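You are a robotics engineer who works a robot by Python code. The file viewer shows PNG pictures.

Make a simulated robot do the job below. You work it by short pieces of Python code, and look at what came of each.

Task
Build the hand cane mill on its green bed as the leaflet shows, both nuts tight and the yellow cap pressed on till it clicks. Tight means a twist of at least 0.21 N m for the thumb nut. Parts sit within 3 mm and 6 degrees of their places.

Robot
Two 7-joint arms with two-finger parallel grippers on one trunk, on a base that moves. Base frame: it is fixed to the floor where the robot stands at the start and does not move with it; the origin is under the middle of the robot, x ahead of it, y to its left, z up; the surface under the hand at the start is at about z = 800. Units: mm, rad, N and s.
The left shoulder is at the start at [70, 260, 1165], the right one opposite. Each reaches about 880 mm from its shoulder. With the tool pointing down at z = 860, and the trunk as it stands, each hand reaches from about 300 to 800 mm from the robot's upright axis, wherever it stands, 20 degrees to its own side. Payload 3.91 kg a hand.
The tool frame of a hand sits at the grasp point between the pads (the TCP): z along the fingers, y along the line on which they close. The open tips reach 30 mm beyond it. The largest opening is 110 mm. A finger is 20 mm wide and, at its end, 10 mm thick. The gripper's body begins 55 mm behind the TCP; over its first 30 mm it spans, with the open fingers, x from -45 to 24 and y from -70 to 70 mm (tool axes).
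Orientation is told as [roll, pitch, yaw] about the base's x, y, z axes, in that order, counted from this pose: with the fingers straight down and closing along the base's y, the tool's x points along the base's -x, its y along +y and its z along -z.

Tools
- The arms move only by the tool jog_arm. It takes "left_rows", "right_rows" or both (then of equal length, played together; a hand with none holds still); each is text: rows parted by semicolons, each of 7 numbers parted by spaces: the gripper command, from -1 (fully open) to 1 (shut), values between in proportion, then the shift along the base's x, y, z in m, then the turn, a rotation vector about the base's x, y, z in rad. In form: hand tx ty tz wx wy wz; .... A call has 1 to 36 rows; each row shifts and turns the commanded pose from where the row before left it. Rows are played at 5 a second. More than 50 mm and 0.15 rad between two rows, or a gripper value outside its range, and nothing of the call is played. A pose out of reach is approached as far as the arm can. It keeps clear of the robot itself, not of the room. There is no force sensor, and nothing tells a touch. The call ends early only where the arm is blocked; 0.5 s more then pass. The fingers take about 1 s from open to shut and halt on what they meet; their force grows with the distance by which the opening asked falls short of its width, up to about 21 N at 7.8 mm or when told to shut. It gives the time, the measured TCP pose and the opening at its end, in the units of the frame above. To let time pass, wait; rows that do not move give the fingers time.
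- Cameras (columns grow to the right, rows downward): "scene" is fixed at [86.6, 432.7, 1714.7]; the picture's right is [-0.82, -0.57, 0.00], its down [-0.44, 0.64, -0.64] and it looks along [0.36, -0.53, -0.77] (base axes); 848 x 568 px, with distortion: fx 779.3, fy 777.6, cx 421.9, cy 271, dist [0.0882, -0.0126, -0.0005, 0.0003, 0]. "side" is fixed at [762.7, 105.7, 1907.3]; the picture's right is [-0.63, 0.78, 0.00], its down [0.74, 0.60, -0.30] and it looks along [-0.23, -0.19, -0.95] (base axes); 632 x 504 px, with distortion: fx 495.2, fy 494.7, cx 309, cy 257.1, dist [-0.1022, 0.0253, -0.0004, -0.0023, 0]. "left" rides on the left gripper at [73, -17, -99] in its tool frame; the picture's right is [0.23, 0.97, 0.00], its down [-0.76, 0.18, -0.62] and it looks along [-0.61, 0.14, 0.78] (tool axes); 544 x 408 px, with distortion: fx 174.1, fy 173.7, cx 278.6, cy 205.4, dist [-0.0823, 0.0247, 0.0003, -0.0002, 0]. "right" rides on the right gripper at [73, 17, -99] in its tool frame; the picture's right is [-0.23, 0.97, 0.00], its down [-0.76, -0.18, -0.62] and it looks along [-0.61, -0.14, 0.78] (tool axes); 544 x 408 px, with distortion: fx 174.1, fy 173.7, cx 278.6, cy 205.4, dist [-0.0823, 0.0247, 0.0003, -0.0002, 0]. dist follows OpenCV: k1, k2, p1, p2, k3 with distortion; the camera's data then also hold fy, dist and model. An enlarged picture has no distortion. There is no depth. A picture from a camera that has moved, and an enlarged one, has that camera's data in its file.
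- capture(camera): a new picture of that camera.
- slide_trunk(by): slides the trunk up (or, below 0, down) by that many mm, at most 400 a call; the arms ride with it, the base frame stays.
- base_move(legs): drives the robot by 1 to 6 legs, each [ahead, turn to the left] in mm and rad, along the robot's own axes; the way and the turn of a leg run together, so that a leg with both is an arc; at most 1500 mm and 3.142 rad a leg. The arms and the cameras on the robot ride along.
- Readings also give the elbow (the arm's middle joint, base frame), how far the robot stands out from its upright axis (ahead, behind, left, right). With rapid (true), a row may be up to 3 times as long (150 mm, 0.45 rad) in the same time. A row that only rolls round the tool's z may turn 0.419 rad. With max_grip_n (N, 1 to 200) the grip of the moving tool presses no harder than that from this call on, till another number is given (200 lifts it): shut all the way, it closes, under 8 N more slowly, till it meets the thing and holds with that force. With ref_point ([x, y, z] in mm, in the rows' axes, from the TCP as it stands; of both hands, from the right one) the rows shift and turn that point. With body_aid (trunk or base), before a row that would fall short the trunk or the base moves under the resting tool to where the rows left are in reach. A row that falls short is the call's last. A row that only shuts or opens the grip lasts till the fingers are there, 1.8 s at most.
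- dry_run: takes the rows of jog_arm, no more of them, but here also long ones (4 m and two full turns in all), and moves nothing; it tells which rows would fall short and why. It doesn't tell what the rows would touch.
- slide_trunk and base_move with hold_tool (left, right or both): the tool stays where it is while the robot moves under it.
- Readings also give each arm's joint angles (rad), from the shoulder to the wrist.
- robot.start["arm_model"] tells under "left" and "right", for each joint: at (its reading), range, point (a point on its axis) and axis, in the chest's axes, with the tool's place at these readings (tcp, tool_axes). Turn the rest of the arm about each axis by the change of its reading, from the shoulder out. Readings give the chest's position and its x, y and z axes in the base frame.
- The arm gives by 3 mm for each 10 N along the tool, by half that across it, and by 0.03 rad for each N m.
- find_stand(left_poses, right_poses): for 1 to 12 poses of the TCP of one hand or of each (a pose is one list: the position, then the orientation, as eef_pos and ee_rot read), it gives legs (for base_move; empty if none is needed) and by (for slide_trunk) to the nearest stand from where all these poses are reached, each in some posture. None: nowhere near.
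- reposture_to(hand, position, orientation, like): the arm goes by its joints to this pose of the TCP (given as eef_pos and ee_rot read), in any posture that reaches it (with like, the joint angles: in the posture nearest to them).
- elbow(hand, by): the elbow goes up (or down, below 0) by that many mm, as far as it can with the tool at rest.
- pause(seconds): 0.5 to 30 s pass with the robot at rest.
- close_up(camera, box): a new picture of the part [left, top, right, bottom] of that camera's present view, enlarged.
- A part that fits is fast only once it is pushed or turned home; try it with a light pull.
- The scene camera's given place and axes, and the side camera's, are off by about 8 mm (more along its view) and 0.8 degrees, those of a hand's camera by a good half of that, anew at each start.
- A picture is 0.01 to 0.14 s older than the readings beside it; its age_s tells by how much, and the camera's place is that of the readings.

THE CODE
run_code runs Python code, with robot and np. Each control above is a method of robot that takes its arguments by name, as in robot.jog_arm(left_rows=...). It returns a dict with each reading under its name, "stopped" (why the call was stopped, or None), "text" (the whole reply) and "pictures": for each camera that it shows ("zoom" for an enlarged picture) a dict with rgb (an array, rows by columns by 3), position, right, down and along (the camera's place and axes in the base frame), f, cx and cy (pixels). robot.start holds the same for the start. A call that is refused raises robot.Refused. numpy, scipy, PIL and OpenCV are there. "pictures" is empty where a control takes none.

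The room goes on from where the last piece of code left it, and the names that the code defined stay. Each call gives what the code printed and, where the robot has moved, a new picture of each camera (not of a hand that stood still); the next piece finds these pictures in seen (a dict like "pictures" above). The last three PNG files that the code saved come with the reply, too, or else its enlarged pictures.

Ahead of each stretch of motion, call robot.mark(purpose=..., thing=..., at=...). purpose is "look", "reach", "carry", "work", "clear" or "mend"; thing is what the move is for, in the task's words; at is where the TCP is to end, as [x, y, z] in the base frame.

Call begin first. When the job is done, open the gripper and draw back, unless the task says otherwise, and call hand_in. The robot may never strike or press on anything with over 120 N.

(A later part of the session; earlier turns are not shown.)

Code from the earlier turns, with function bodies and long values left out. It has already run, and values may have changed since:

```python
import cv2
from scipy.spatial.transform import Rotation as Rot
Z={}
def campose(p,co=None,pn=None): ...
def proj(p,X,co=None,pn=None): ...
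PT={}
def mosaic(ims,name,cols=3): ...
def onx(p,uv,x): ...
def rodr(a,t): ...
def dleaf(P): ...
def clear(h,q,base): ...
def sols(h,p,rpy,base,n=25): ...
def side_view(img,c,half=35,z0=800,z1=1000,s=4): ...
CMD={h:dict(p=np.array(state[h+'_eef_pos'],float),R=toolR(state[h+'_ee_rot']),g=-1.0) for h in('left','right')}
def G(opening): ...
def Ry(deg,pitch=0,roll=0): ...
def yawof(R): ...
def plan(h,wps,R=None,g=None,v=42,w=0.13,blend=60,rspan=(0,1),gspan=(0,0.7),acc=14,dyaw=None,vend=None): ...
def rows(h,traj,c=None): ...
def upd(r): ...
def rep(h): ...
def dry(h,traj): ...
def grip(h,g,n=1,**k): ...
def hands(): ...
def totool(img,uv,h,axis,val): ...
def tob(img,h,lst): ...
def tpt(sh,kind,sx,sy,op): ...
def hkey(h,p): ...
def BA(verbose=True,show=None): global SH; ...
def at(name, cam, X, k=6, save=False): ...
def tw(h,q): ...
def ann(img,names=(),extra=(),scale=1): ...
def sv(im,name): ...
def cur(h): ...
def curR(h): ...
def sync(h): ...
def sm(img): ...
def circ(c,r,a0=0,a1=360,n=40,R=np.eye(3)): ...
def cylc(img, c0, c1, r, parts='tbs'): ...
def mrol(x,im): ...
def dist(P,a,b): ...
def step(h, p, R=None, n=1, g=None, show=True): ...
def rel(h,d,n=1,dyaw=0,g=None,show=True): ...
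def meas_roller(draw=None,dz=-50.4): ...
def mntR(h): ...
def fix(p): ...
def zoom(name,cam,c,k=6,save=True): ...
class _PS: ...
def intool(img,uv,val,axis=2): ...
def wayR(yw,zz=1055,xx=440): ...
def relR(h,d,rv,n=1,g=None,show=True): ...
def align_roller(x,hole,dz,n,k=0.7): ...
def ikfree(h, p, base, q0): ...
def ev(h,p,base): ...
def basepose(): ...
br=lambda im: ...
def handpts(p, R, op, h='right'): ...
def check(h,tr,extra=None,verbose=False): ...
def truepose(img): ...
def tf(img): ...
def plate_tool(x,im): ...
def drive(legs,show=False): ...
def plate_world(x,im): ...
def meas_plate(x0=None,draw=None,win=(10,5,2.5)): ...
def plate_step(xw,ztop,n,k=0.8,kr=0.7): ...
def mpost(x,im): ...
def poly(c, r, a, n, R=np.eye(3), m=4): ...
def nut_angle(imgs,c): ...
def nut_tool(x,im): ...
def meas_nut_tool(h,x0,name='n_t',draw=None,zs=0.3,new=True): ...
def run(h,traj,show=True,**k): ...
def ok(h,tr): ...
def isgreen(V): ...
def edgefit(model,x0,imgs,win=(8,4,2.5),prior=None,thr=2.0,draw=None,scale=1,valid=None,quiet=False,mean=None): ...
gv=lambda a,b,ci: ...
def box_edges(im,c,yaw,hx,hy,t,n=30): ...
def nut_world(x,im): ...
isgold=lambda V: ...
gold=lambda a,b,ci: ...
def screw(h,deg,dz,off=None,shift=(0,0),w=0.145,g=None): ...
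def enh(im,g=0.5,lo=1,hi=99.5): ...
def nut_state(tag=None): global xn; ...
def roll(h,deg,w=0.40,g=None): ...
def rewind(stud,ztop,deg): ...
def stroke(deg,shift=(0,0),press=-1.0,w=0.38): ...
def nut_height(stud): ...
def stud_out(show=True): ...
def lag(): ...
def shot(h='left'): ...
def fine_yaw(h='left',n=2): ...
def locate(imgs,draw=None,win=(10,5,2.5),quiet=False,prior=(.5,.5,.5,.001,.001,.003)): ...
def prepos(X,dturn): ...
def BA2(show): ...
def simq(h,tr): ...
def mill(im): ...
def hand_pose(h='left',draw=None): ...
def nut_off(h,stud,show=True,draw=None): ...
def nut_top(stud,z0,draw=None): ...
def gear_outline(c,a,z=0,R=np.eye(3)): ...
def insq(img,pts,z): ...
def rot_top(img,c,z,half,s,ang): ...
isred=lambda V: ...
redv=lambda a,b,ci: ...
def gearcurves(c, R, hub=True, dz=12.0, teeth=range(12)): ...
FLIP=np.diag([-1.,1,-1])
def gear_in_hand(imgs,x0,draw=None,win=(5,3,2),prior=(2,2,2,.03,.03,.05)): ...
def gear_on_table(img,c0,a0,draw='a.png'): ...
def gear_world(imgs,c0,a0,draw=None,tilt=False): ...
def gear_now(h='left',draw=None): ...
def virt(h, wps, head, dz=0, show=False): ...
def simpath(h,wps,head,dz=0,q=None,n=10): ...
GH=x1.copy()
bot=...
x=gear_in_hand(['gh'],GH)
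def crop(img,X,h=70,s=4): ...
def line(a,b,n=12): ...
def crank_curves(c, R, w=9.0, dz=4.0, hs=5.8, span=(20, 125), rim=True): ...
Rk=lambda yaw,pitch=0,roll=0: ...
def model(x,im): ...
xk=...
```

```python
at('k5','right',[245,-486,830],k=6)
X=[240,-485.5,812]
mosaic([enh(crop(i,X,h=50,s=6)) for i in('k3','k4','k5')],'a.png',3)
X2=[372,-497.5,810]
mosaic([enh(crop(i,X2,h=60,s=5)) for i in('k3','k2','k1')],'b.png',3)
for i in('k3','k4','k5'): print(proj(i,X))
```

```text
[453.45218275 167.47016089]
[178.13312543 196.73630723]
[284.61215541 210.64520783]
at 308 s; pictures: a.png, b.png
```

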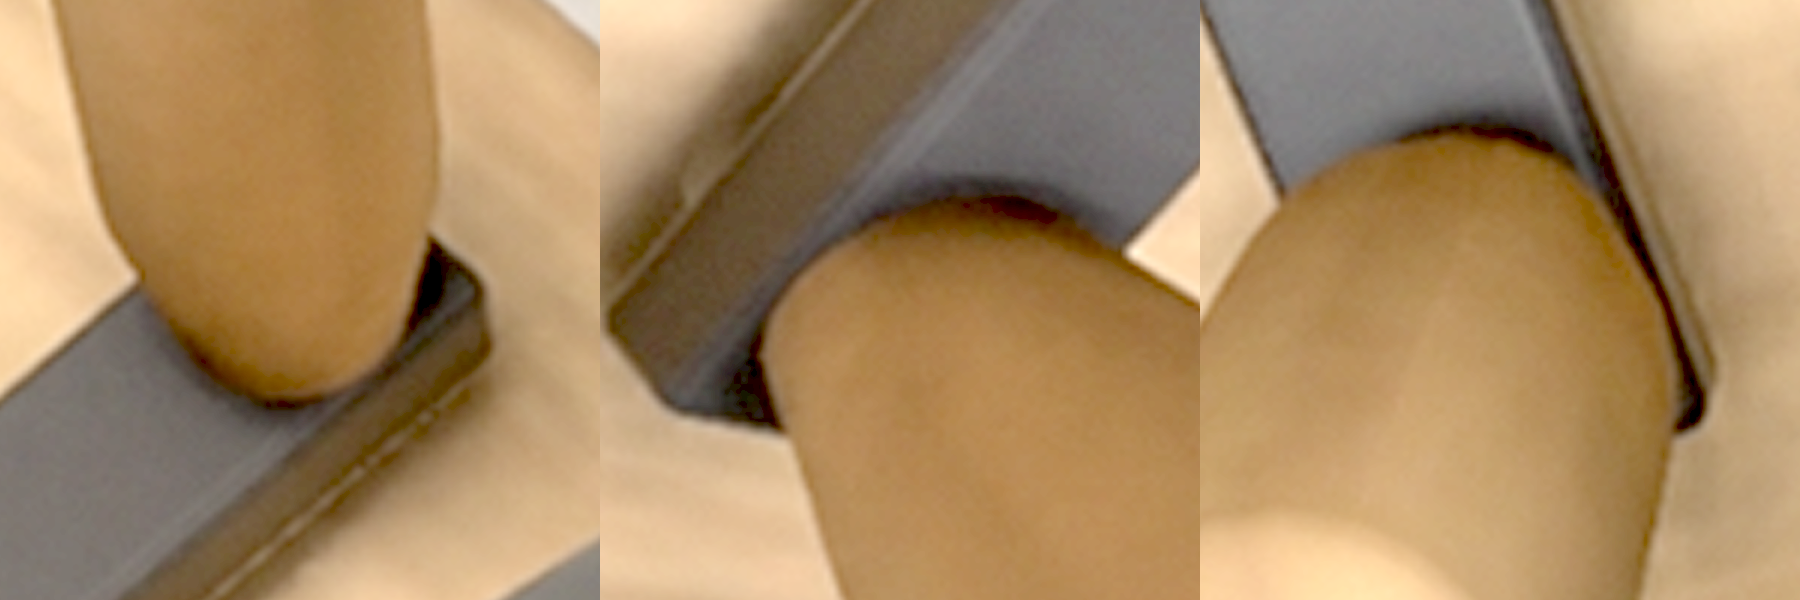

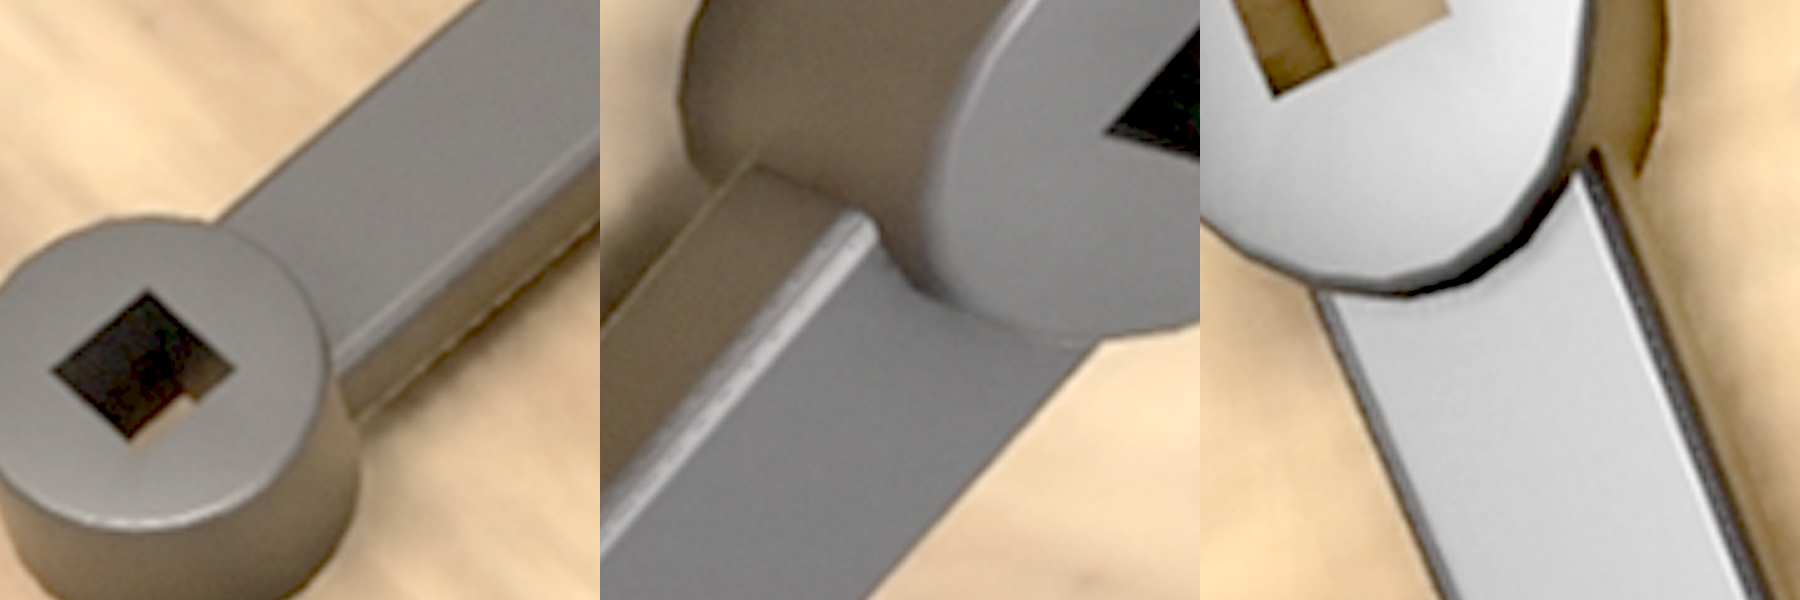

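```python
def run2(tl,tr_,show=True,dryonly=False,**k):
    n=max(len(tl),len(tr_));tl=tl+[tl[-1]]*(n-len(tl));tr_=tr_+[tr_[-1]]*(n-len(tr_));assert n<=36
    a=dict(left_rows=rows('left',tl),right_rows=rows('right',tr_))
    d=robot.dry_run(**a);print(n,d['text'])
    if dryonly: return
    assert 'every row' in d['text']
    r=robot.jog_arm(**a,**k);upd(r)
    for h,t_ in(('left',tl),('right',tr_)): CMD[h].update(g=t_[-1][0],p=t_[-1][1].copy(),R=t_[-1][2].copy())
    if show: rep('left');rep('right')
    if r['stopped'] or 'short' in r['text']: print(r['text']);raise RuntimeError('stopped')
robot.mark(purpose='clear',thing='red gear (right short roller)',at=[354.3,-240.2,1035])
grip('left',G(40),show=False)
t,R=hand_pose('left');CMD['left']['p']=t.copy();CMD['left']['R']=R.copy()
zoom('gh','left',[285,172],k=5,save=False);x=gear_in_hand(['gh'],GH);print('hub top',t+R@x[:3])
CP=PT['CAP']
tl=plan('left',[t+[0,0,62],[470,-130,1036],[545,15,1036],[730,25,990],[CP[0],CP[1]+4,925],[CP[0],CP[1],878]],R=Ry(174),g=G(38),blend=[18,70,70,70,25],acc=13)
check('left',tl)
for g,p,R_ in tl[:5]: print(p.round(1))
KD=58;ka=np.radians(174.9);KG=np.array([388.5+KD*np.cos(ka),-498.8+KD*np.sin(ka),832.3]);print(KG)
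tr_=plan('right',[KG+[-15,-8,170],KG+[0,0,50]],R=Ry(174.9),g=G(34),blend=80,v=30,acc=9)
check('right',tr_)
run2(tl,tr_,dryonly=True);print(simq('left',tl).round(2),simq('right',tr_).round(2))
```

```text
gear in hand [ 0.09 -0.27 18.  ] [-0.03  0.26 -0.2 ]
hub top [ 354.55933989 -240.07077781  955.7068313 ]
hand-leaflet 38 arm axis-leaflet 111
[ 354.5 -240.4  979.9]
[ 354.5 -240.4  998.6]
[ 356.6 -238.4 1029.3]
[ 384.5 -211.7 1035.8]
[ 414.2 -183.3 1035.9]
[ 330.72961821 -493.64413078  832.3       ]
hand-leaflet 90 arm axis-leaflet 169
20 every row is in reach
[ 1.64  0.53 -2.25  1.06 -1.02  0.35 -0.62] [ 1.76  0.4  -2.26  2.07 -0.94 -0.12 -0.36]
at 309 s; pictures: scene, left, side, 1048_zoom.png, 1049_zoom.png, 1050_zoom.png
```

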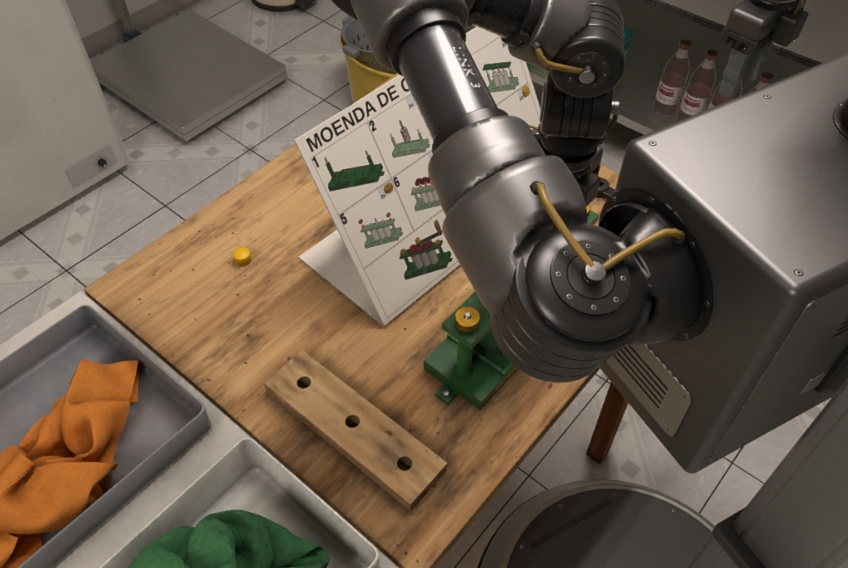

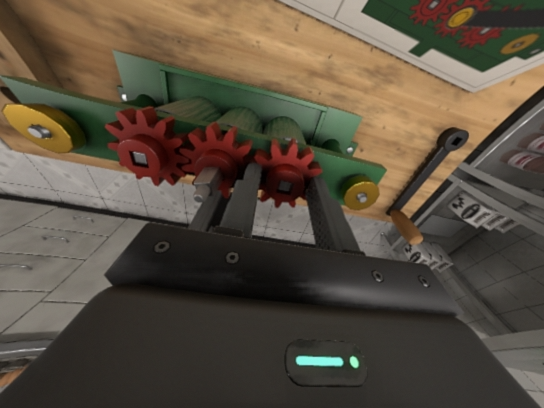

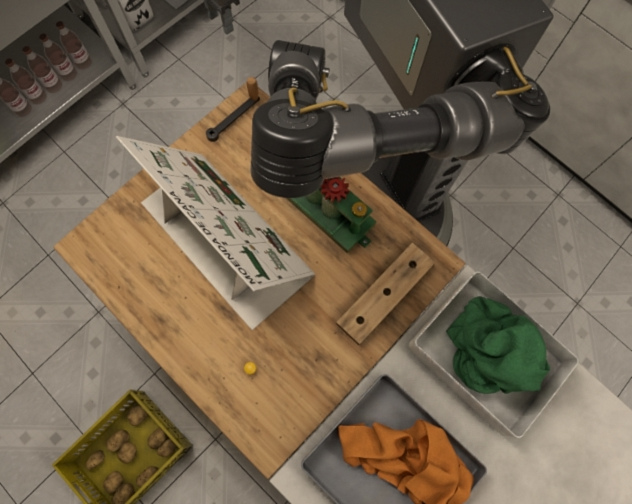

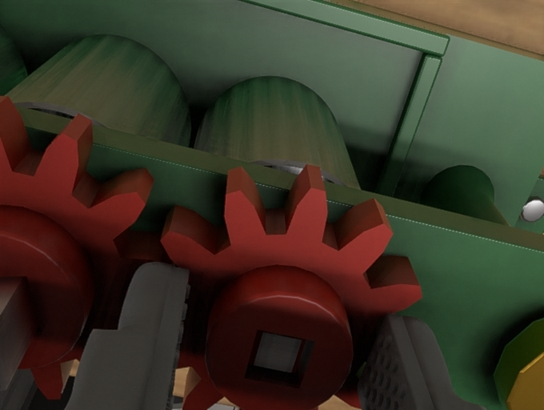

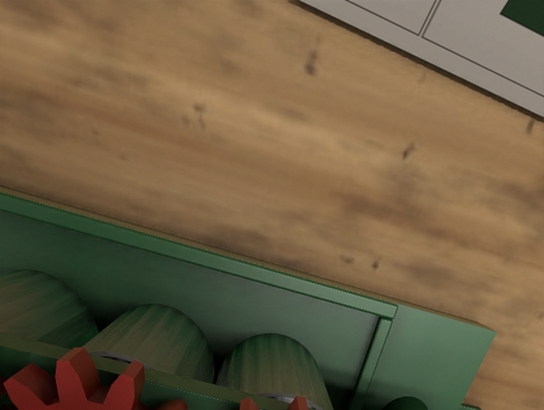

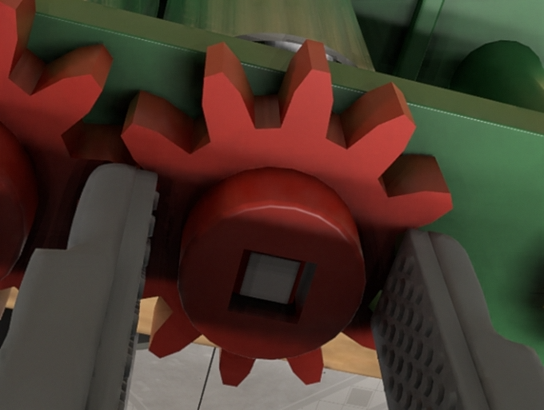

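```python
robot.mark(purpose='reach',thing='crank (right hand) and yellow cap (left hand)',at=KG.round(1).tolist())
run2(tl,tr_)
at('k6','right',[360,-496,815],k=3.2)
def model(x,im): return crank_curves(x[:3],Rk(x[3]),9.0,4.5,5.8,span=(20,70))
xk=edgefit(model,[388.5,-498.8,818.4,np.radians(174.9)],['k6'],win=(10,5,2.5),prior=[3,3,1,.05],draw='a.png');print(np.degrees(xk[3]))
print(truepose('k6')[0],yawof(truepose('k6')[1]))
at('cp5','left',CP,k=6,save=True);print(truepose('cp5')[0],yawof(truepose('cp5')[1]),proj('cp5',CP))
at('gsM','side',[359,-186,950],k=6,save=True)
```

```text
20 every row is in reach
left t 313.5 pos [765.7, -40.6, 876.2] rpy [  0.17   0.   174.41] open 38.4 err [-0.2  1.5 -1.8] [-0.17  0.02  0.41] q [1.63, 0.548, -2.222, 1.066, -1.031, 0.332, -0.623] elb [584.7, 86.1, 1242.0] chest [28.6, -129.9, 1241.5]
right t 313.5 pos [330.8, -492.4, 881.4] rpy [  0.11   0.   174.92] open 33.6 err [ 0.1  1.2 -0.9] [-0.11  0.01  0.02] q [1.721, 0.419, -2.199, 2.066, -1.005, -0.134, -0.367] elb [241.0, -665.9, 1275.3] chest [28.6, -129.9, 1241.5]
fit [ 389.2  -498.71  820.03    3.06] n 91 med 0.42
175.24118710884738
[ 330.73643654 -493.00256003  880.63309901] [  0.10313247  -0.05593552 174.88481363]
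[766.48099388 -41.10082876 876.27572271] [  0.18693772   0.03356603 174.42238798] [275.93370309 202.10588604]
at 314 s; pictures: scene, right, left, side, a.png, cp5.png, gsM.png
```

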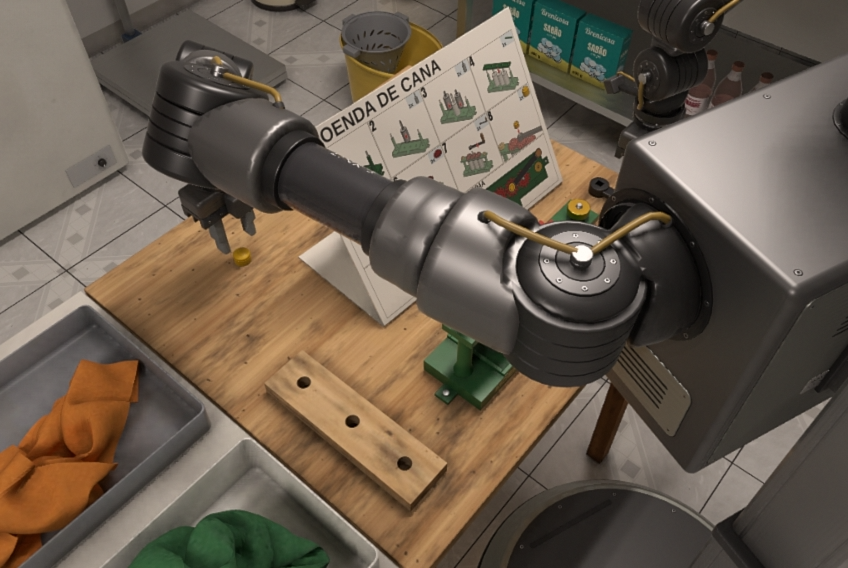

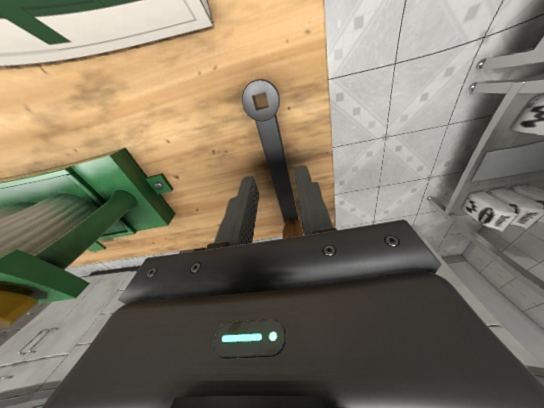

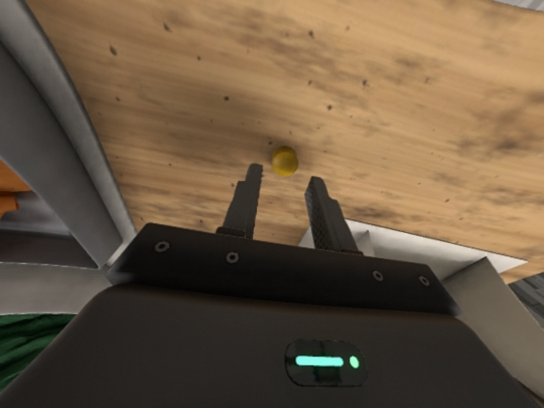

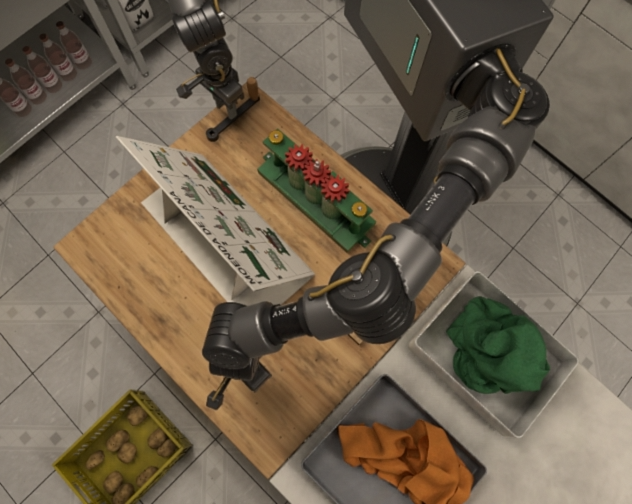

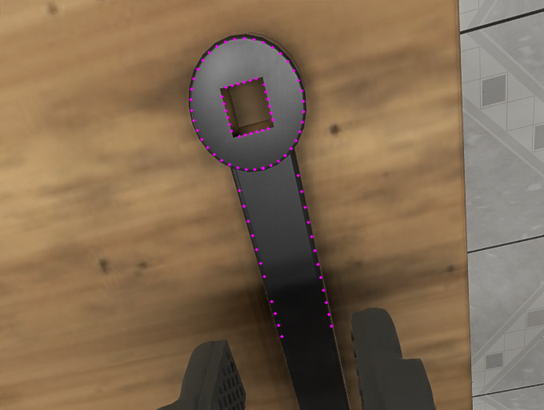

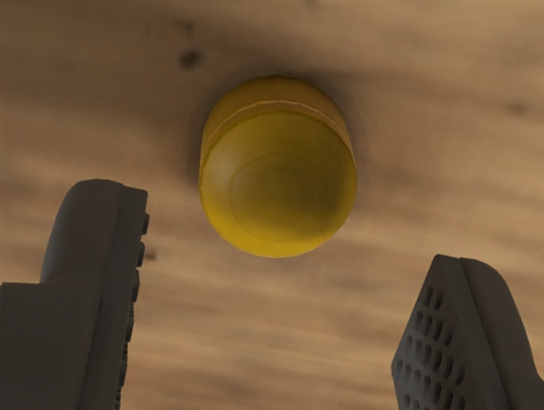

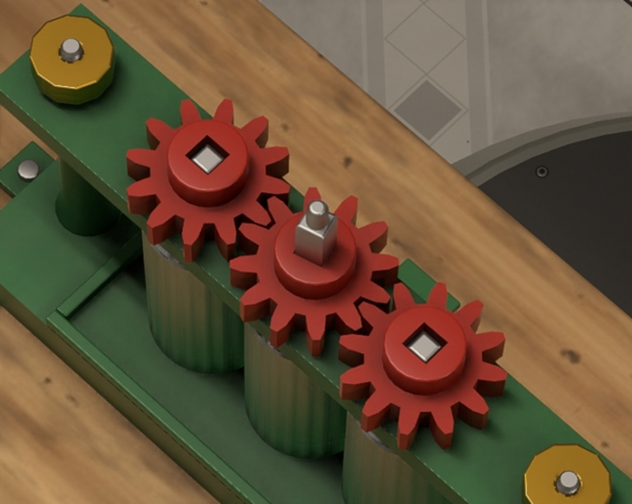

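```python
for c0,a0 in(([363.7,-132.1,955.1],-4.6),([359,-186.3,955.1],10),([354.4,-240.2,955.1],-5)): gear_world(['gsM'],c0,a0)
def facing(im,c):
    cc,_=campose(Z[im]);d=cc-c;return np.degrees(np.arctan2(d[1],d[0]))
def cap_curves(c,R,im,r=12.5,zs=17.0,zg=14.0,zt=20.0,rt=7.5,parts='sgbt'):
    # c: bottom centre
    cc,_=campose(Z[im]);d=R.T@(cc-c);a=np.degrees(np.arctan2(d[1],d[0]));o=[]
    if 's' in parts: o.append(circ(c+R[:,2]*zs,r,a+100,a+260,24,R));o.append(circ(c+R[:,2]*zs,r,a-70,a+70,20,R))
    if 'g' in parts: o.append(circ(c+R[:,2]*zg,r,a-60,a+60,16,R))
    if 'b' in parts: o.append(circ(c,r,a-65,a+65,20,R))
    if 't' in parts: o.append(circ(c+R[:,2]*zt,rt,0,350,30,R))
    return o
def model(x,im):
    off=np.r_[x[6:8],0] if im=='cp5' else (np.r_[x[8:10],0] if im=='cp1' else 0)
    return cap_curves(np.r_[x[:2],x[10]]+off,np.eye(3),im,x[2],x[3],zt=x[4],rt=x[5],parts='sbt')
xc=edgefit(model,[765.9,-42.1,12.5,17,20,7.5,0,0,0,0,800.4],['cp5','cp1','cp3','cp4'],win=(8,4,2.5),prior=[2,2,2,2,2,2,1,1,1,1,.5],draw='a.png',thr=1.5)
```

```text
gear [ 363.63 -132.38  955.14] -4.71
gear [ 358.83 -186.5   955.15] 9.95
gear [ 354.36 -240.22  955.12] -4.82
fit [766.4  -42.67  12.83  15.91  20.1    8.     0.24   0.25   0.02   0.46
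 799.96] n 331 med 0.4
at 314 s; pictures: a.png
```

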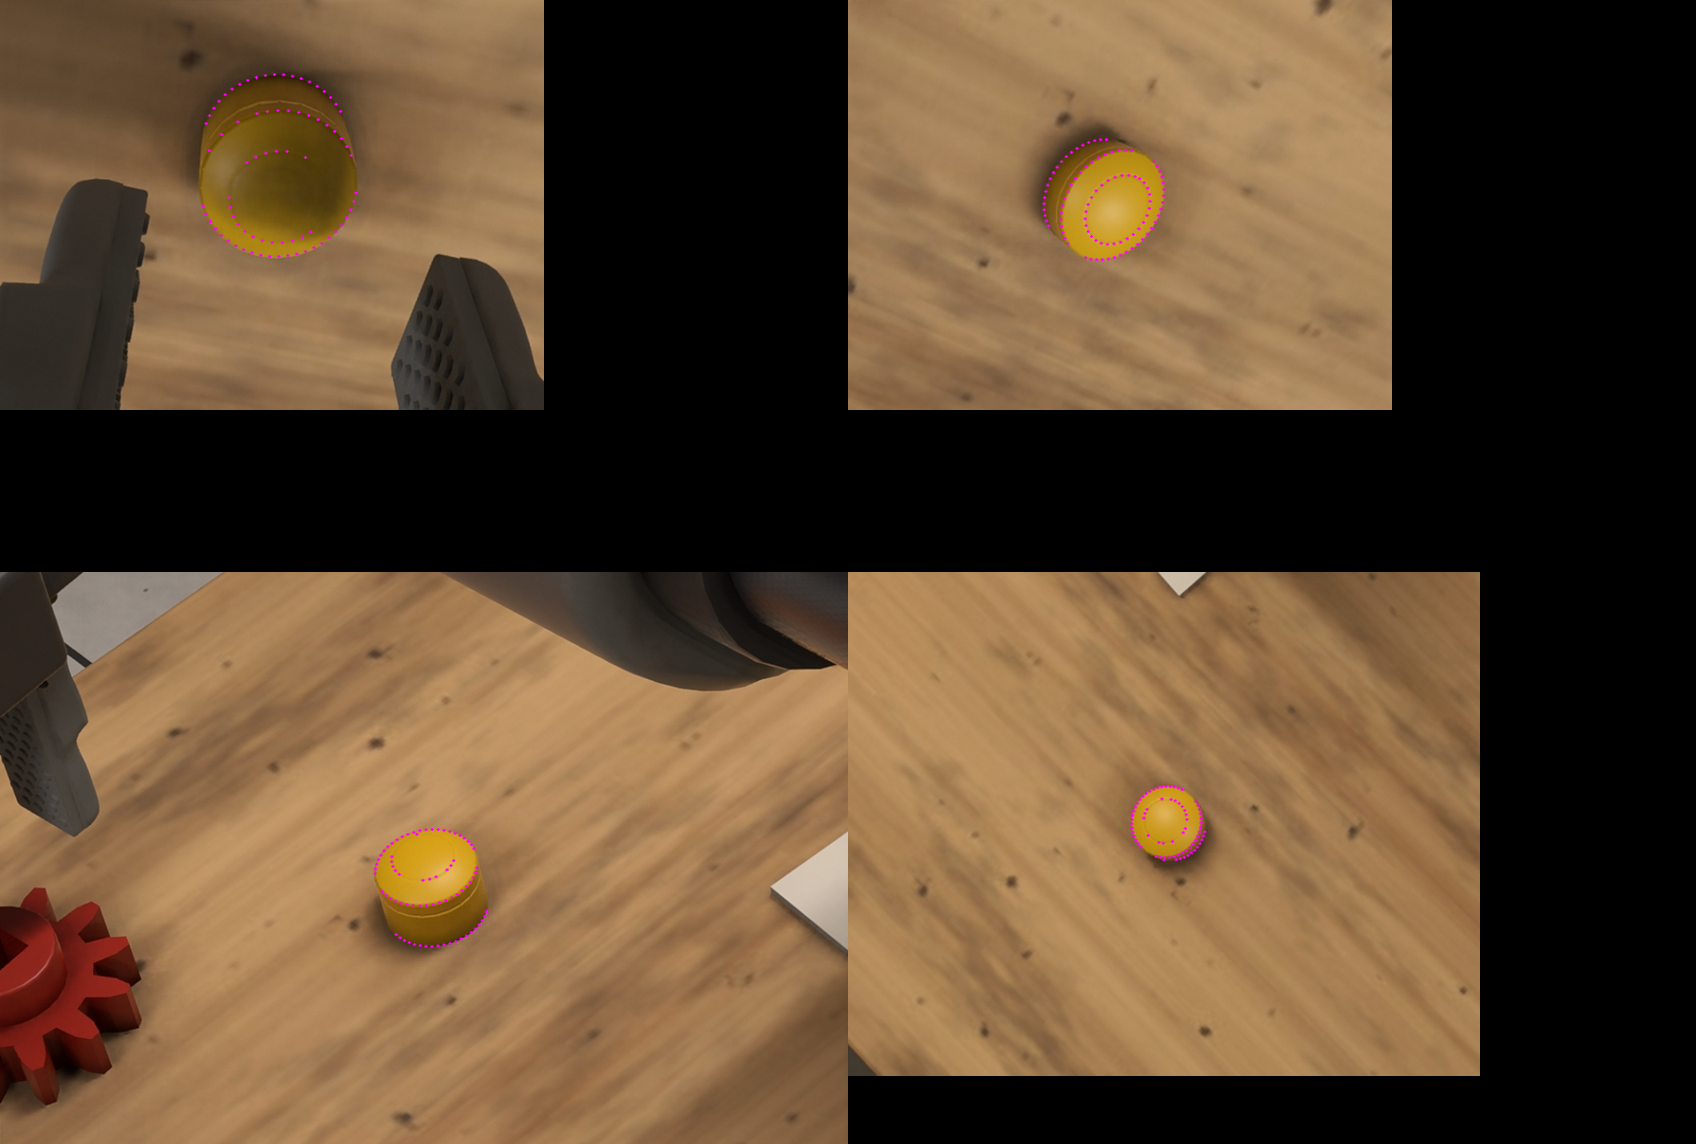

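```python
for h,i in(('left','cp5'),('right','k6')):
    t,R=truepose(i);CMD[h]['p']=t.copy();CMD[h]['R']=R.copy()
ka=np.radians(175.1);KG=np.array([389.0+KD*np.cos(ka),-498.8+KD*np.sin(ka),833.0]);print(KG)
tl=plan('left',[[766.6,-42.1,833.0]],R=Ry(174.4),g=G(38),v=22,acc=9)
tr_=plan('right',[KG+[0,0.2,0]],R=Ry(175.1),g=G(32),v=22,acc=9)
check('left',tl)
run2(tl,tr_)
def cap_in_hand(imgs,x0,draw=None,win=(8,4,2.5),prior=(2,2,2,.02,.02),parts='sbt'):
    t,R=truepose(imgs[0])
    def model(x,im): return cap_curves(t+R@x[:3],R@Rot.from_rotvec([x[3],x[4],0]).as_matrix()@FLIP,im,12.85,15.9,zt=20.1,rt=8,parts=parts)
    x=edgefit(model,x0,imgs,win=win,prior=list(prior),draw=draw,quiet=True,thr=1.5,valid=gold)
    print('cap bottom in hand',x[:3].round(2),np.degrees(x[3:]).round(2));return x
zoom('ch','left',[285,178],k=6,save=False);at('cs','scene',CP,k=6)
x=cap_in_hand(['ch'],[0,0,32.6,0,0],draw='a.png')
def crank_in_hand(imgs,x0,draw=None,win=(8,4,2.5),prior=(3,3,2,.02,.02,.05),span=(20,42)):
    t,R=truepose(imgs[0])
    def model(x,im):
        Rc=R@Rot.from_rotvec(x[3:]).as_matrix()@FLIP
        return crank_curves(t+R@x[:3],Rc,9.0,4.5,5.8,span=span if Z[im]['cam']=='right' else (20,130))
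    x=edgefit(model,x0,imgs,win=win,prior=list(prior),draw=draw,quiet=True)
    print('crank hub top in hand',x[:3].round(2),np.degrees(x[3:]).round(2));return x
at('kh','right',tw('right',[45,0,15]),k=3.2)
xk=crank_in_hand(['kh'],[58,0,14,0,0,0],draw='b.png')
```

```text
[ 331.21197282 -493.84581846  833.        ]
hand-leaflet 84 arm axis-leaflet 96
5 every row is in reach
left t 314.8 pos [764.6, -42.4, 831.7] rpy [  0.17  -0.11 173.95] open 38.4 err [-2.  -0.3 -1.3] [-0.16  0.13 -0.45] q [1.538, 0.513, -2.227, 0.981, -0.97, 0.332, -0.646] elb [585.7, 70.4, 1209.2] chest [29.9, -131.7, 1239.1]
right t 314.8 pos [332.6, -493.6, 834.3] rpy [  0.11  -0.11 175.04] open 32.2 err [1.4 0.  1.3] [-0.1   0.12 -0.06] q [1.602, 0.41, -2.203, 1.97, -0.983, -0.199, -0.443] elb [244.9, -664.3, 1232.3] chest [29.9, -131.7, 1239.1]
cap bottom in hand [ 1.2  -0.13 31.07] [0.05 0.15]
crank hub top in hand [57.24  0.5   9.44] [ 0.69 -1.15 -0.11]
at 315 s; pictures: scene, right, left, side, a.png, b.png
```

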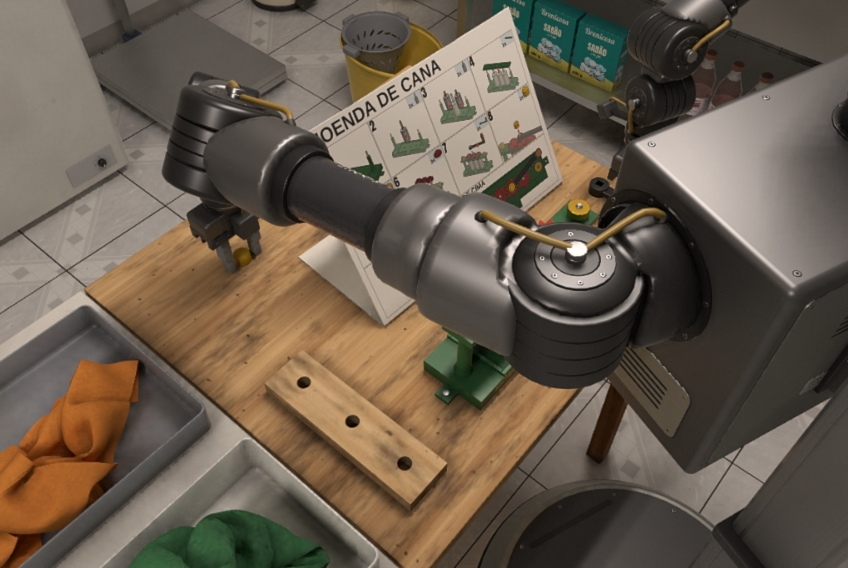

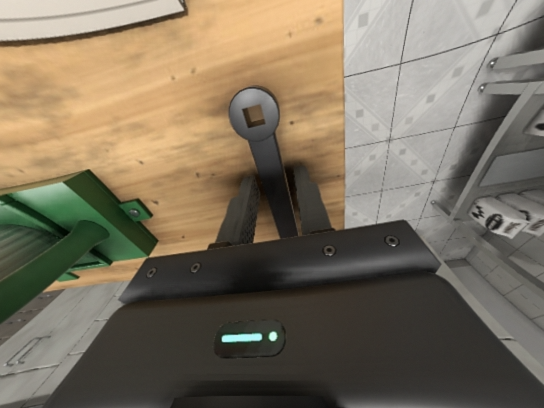

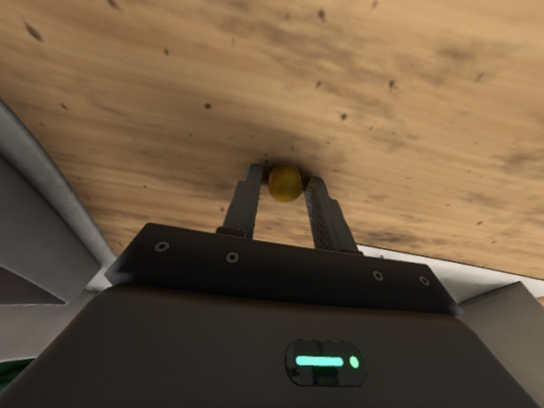

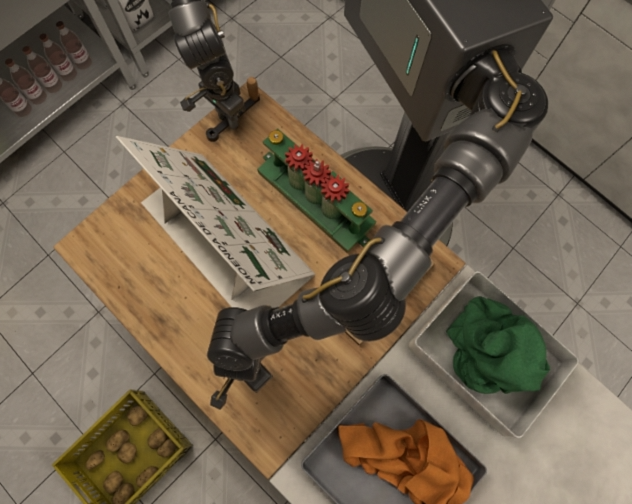

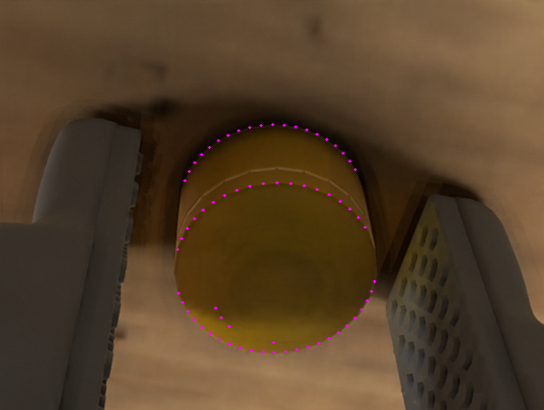

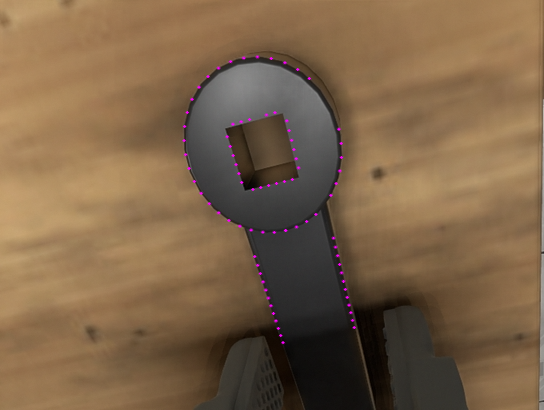

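```python
hold=lambda h,g:[(g,CMD[h]['p'],CMD[h]['R'])]
run2(hold('left',1.0),hold('right',1.0))
zoom('ch','left',[285,178],k=6,save=False);at('cs','scene',CP,k=6)
CH=cap_in_hand(['ch'],x,draw='a.png')
at('kh','right',tw('right',[45,0,15]),k=3.2);at('kh2','right',tw('right',[57,0,15]),k=6,save=True)
at('ks','side',[330,-492,830],k=6,save=True)
```

```text
1 every row is in reach
left t 315.6 pos [764.0, -42.8, 832.5] rpy [  0.17  -0.11 173.89] open 24.8 err [-2.6 -0.7 -0.5] [-0.16  0.13 -0.51] q [1.538, 0.513, -2.225, 0.983, -0.97, 0.33, -0.644] elb [585.7, 70.4, 1209.2] chest [29.9, -131.7, 1239.1]
right t 315.6 pos [332.7, -493.6, 834.3] rpy [  0.11  -0.11 174.92] open 19.6 err [1.5 0.  1.3] [-0.1   0.12 -0.18] q [1.602, 0.41, -2.203, 1.97, -0.983, -0.199, -0.443] elb [244.9, -664.3, 1232.3] chest [29.9, -131.7, 1239.1]
cap bottom in hand [ 1.13 -0.14 30.75] [0.39 0.1 ]
at 316 s; pictures: scene, right, left, side, a.png, kh2.png, ks.png
```

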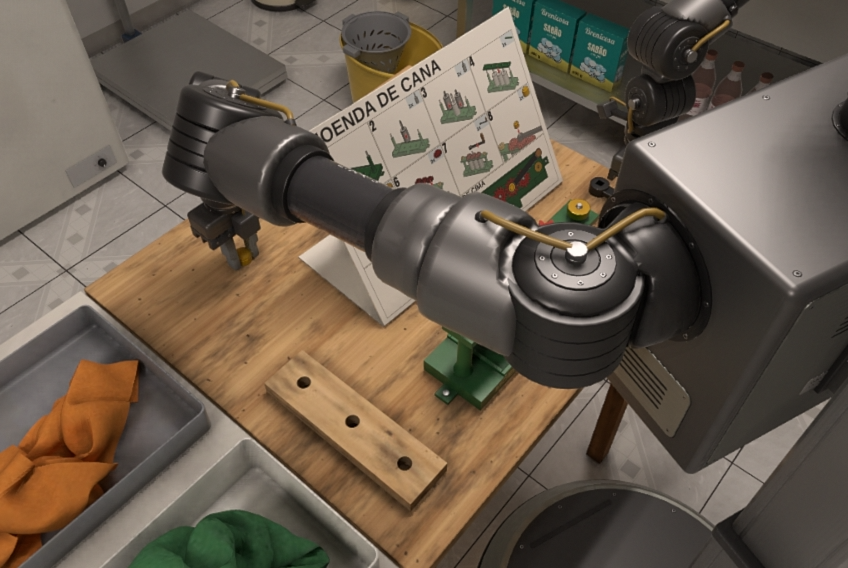

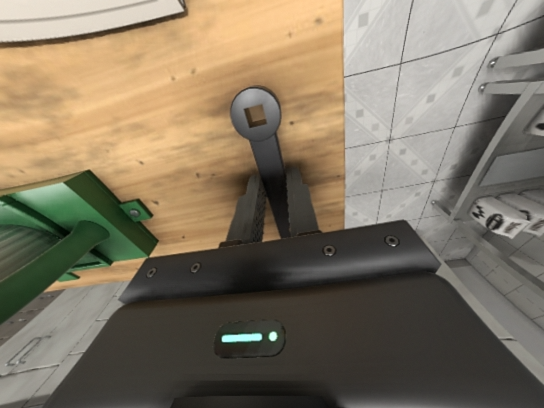

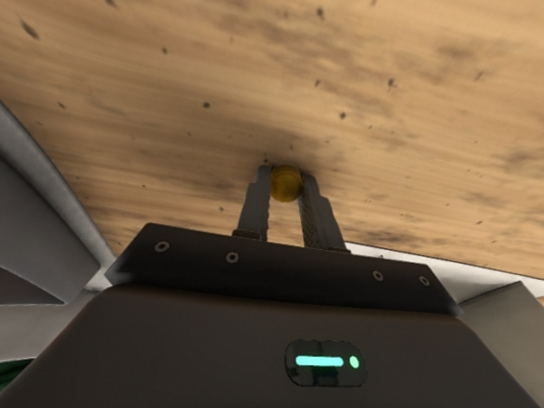

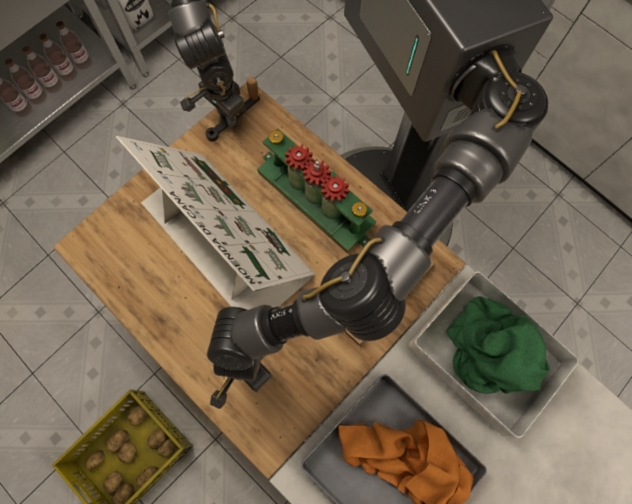

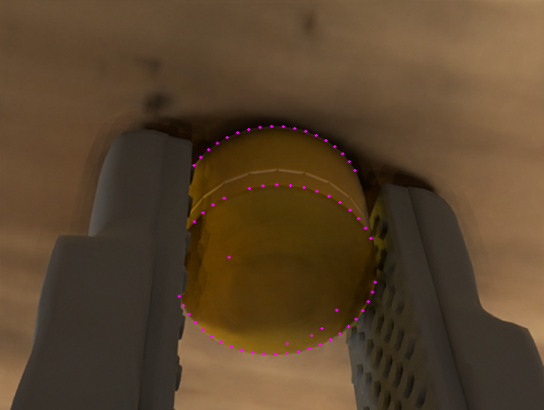

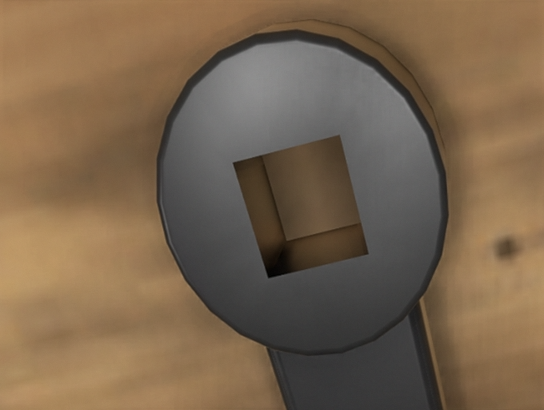

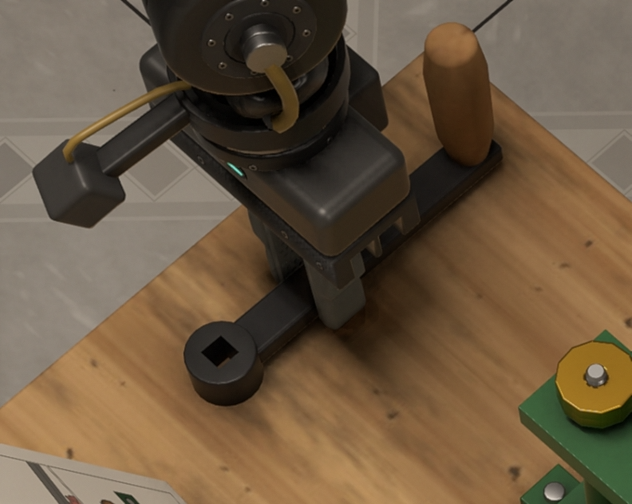

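```python
pts=[(233,162),(339.5,135),(368,254),(268,277)]
for z in(14,15.2,16): print(z,insq('kh2',pts,z),intool('kh2',pts[3],z).round(2),intool('kh2',(286,241),z+18).round(2))
def hole_curves(c,R,hs=5.85,H=18,bottom=(0,1)):
    return poly(c,hs,0,4,R,m=10)+[poly(c-R[:,2]*H,hs,0,4,R,m=10)[k][s] for k,s in bottom]
t,R=truepose('kh2')
for k in range(4):
    P=poly(t+R@[57,0,33.2],5.85,0,4,R@FLIP,m=10)[k];print(k,proj('kh2',P[[0,-1]]).round())
Rt=Ry(279.9);TMc=np.array([358.9,-186.2,985.0])
end=TMc+[0,0,12]-Rt@[57,0,33.2];print(end)
sync('left');sync('right')
pR=CMD['right']['p'];pL=CMD['left']['p']
tr_=plan('right',[pR+[0,0,185],[365,-330,1036],end],dyaw=104.9,R=Rt,rspan=(0.3,1),blend=[70,50],v=38,w=0.12,acc=9)
crankpts=[[57+16*np.cos(a),16*np.sin(a),33] for a in np.linspace(0,6.28,8)]+[[-91+13*np.cos(a),13*np.sin(a),z] for a in np.linspace(0,6.28,8) for z in(33,-53)]
check('right',tr_,crankpts)
for g,p,R_ in tr_: print(p.round(),round(yawof(R_)[2]),'hub',(p+R_@[57,0,33]).round(),'handle',(p+R_@[-91,0,33]).round())
tl=plan('left',[pL+[0,3,75],[735,25,990],[560,30,1050],[510,10,1055]],R=Ry(185),rspan=(0.3,1),blend=[30,70,40],v=30,acc=9)
check('left',tl)
run2(tl,tr_,dryonly=True);print(simq('left',tl).round(2),simq('right',tr_).round(2))
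```

```text
14 (array([56.15,  0.6 ]), np.float64(0.63), np.float64(11.55)) [50.45 -5.22 14.  ] [50.28 -5.43 32.  ]
15.2 (array([55.96,  0.41]), np.float64(0.63), np.float64(11.67)) [50.2  -5.47 15.2 ] [50.06 -5.65 33.2 ]
16 (array([55.83,  0.28]), np.float64(0.63), np.float64(11.75)) [50.04 -5.64 16.  ] [49.91 -5.8  34.  ]
0 [[295. 229.]
 [357. 213.]]
1 [[367. 194.]
 [349. 119.]]
2 [[331. 106.]
 [265. 124.]]
3 [[256. 144.]
 [277. 217.]]
[ 368.69995872 -242.35123159 1030.2       ]
hand-leaflet 42 arm axis-leaflet 146
[ 333. -494.  839.] 175 hub [ 389. -499.  805.] handle [ 242. -486.  806.]
[ 333. -494.  851.] 175 hub [ 389. -499.  818.] handle [ 242. -486.  818.]
[ 333. -494.  872.] 175 hub [ 389. -499.  839.] handle [ 242. -486.  839.]
[ 333. -494.  902.] 175 hub [ 389. -499.  869.] handle [ 242. -486.  869.]
[ 333. -494.  934.] 175 hub [ 389. -499.  900.] handle [ 242. -486.  901.]
[ 333. -493.  957.] 175 hub [ 389. -498.  924.] handle [ 242. -485.  924.]
[ 333. -491.  975.] -179 hub [ 390. -490.  942.] handle [ 242. -492.  943.]
[ 335. -484.  993.] -173 hub [ 391. -477.  960.] handle [ 244. -496.  960.]
[ 337. -473. 1007.] -166 hub [ 392. -459.  974.] handle [ 248. -495.  974.]
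[ 340. -458. 1017.] -159 hub [ 393. -438.  984.] handle [ 255. -490.  985.]
[ 343. -441. 1024.] -153 hub [ 394. -415.  990.] handle [ 262. -483.  991.]
[ 347. -423. 1026.] -146 hub [ 394. -391.  993.] handle [ 271. -474.  994.]
[ 350. -405. 1028.] -139 hub [ 393. -368.  995.] handle [ 281. -465.  995.]
[ 354. -387. 1030.] -133 hub [ 392. -345.  997.] handle [ 292. -454.  997.]
[ 357. -369. 1032.] -126 hub [ 391. -323.  999.] handle [ 304. -443.  999.]
[ 360. -351. 1033.] -119 hub [ 388. -301. 1000.] handle [ 316. -430. 1000.]
[ 363. -333. 1034.] -113 hub [ 385. -280. 1001.] handle [ 328. -417. 1001.]
[ 365. -314. 1034.] -106 hub [ 381. -259. 1001.] handle [ 340. -402. 1001.]
[ 366. -296. 1034.] -99 hub [ 376. -240. 1001.] handle [ 351. -386. 1001.]
[ 367. -277. 1033.] -93 hub [ 370. -220. 1000.] handle [ 363. -368. 1000.]
[ 368. -259. 1031.] -86 hub [ 364. -202.  998.] handle [ 374. -350.  998.]
[ 369. -247. 1030.] -82 hub [ 360. -190.  997.] handle [ 382. -337.  997.]
[ 369. -242. 1030.] -80 hub [ 359. -186.  997.] handle [ 384. -332.  997.]
hand-leaflet 46 arm axis-leaflet 99
23 every row is in reach
[ 2.15  0.95 -2.01  2.43 -1.35  0.25  0.4 ] [ 2.05 -0.18 -1.86  2.   -1.03  0.28 -1.58]
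at 316 s; pictures: scene, side
```

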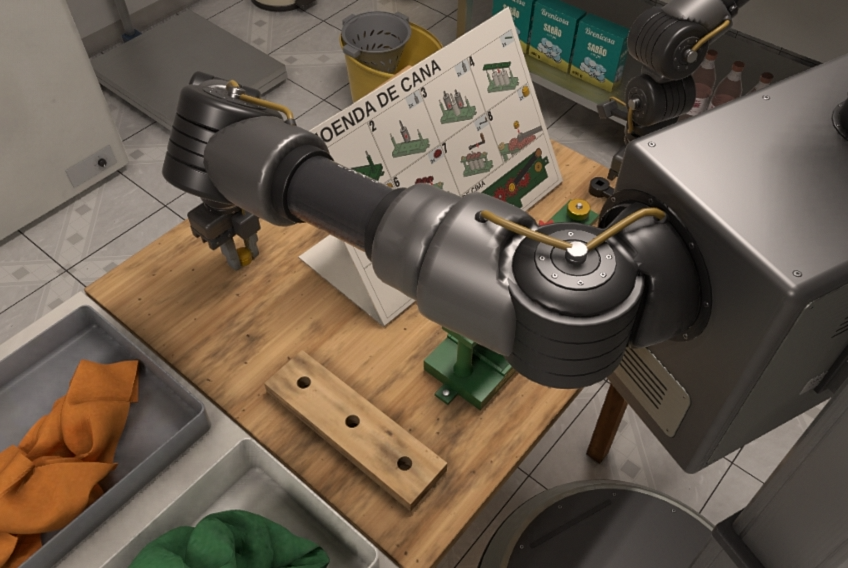

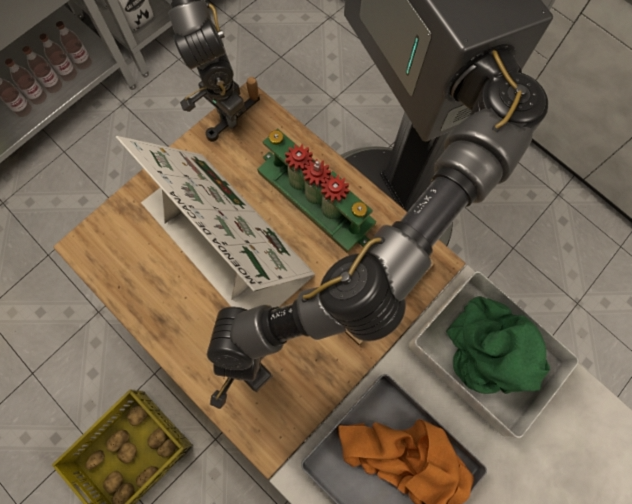

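```python
KH=np.array([55.96,0.41,15.2,0,0,np.radians(0.63)])
Rt=Ry(280.3);end=TMc+[0,0,13]-Rt@(KH[:3]+[0,0,18]);print(end)
tr_=plan('right',[pR+[0,0,185],[365,-330,1038],end],dyaw=105.3,R=Rt,rspan=(0.3,1),blend=[70,50],v=38,w=0.12,acc=9)
tl=plan('left',[pL+[0,3,75],[735,28,990],[600,35,1045],[528,12,1052]],R=Ry(157),rspan=(0.45,1),blend=[30,70,40],v=30,acc=9)
check('left',tl);check('right',tr_,crankpts)
robot.mark(purpose='carry',thing='crank (right hand); the cap waits in the left hand',at=[368.3,-241.3,988.5])
run2(tl,tr_)
at('kh2b','right',tw('right',[57,0,15]),k=6,save=True)
at('kl','left',[370,-240,995],k=5,save=True)
at('ks','side',[370,-240,1000],k=6,save=True)
```

```text
[ 368.50237909 -241.33151563 1031.2       ]
hand-leaflet 51 arm axis-leaflet 99
hand-leaflet 42 arm axis-leaflet 146
23 every row is in reach
left t 320.7 pos [530.4, 13.2, 1051.2] rpy [ -0.11  -0.11 157.28] open 24.7 err [ 2.4  1.2 -0.8] [0.15 0.06 0.28] q [2.189, 0.935, -2.126, 2.349, -1.299, 0.223, -0.175] elb [519.6, 244.4, 1372.0] chest [29.3, -129.7, 1244.7]
right t 320.7 pos [368.1, -242.1, 1030.4] rpy [ -0.06   0.29 -79.35] open 19.6 err [-0.4 -0.8 -0.8] [0.27 0.11 0.35] q [2.035, -0.175, -1.862, 2.005, -1.037, 0.265, -1.593] elb [318.8, -454.1, 1398.8] chest [29.3, -129.7, 1244.7]
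at 321 s; pictures: scene, right, left, side, kh2b.png, kl.png, ks.png
```

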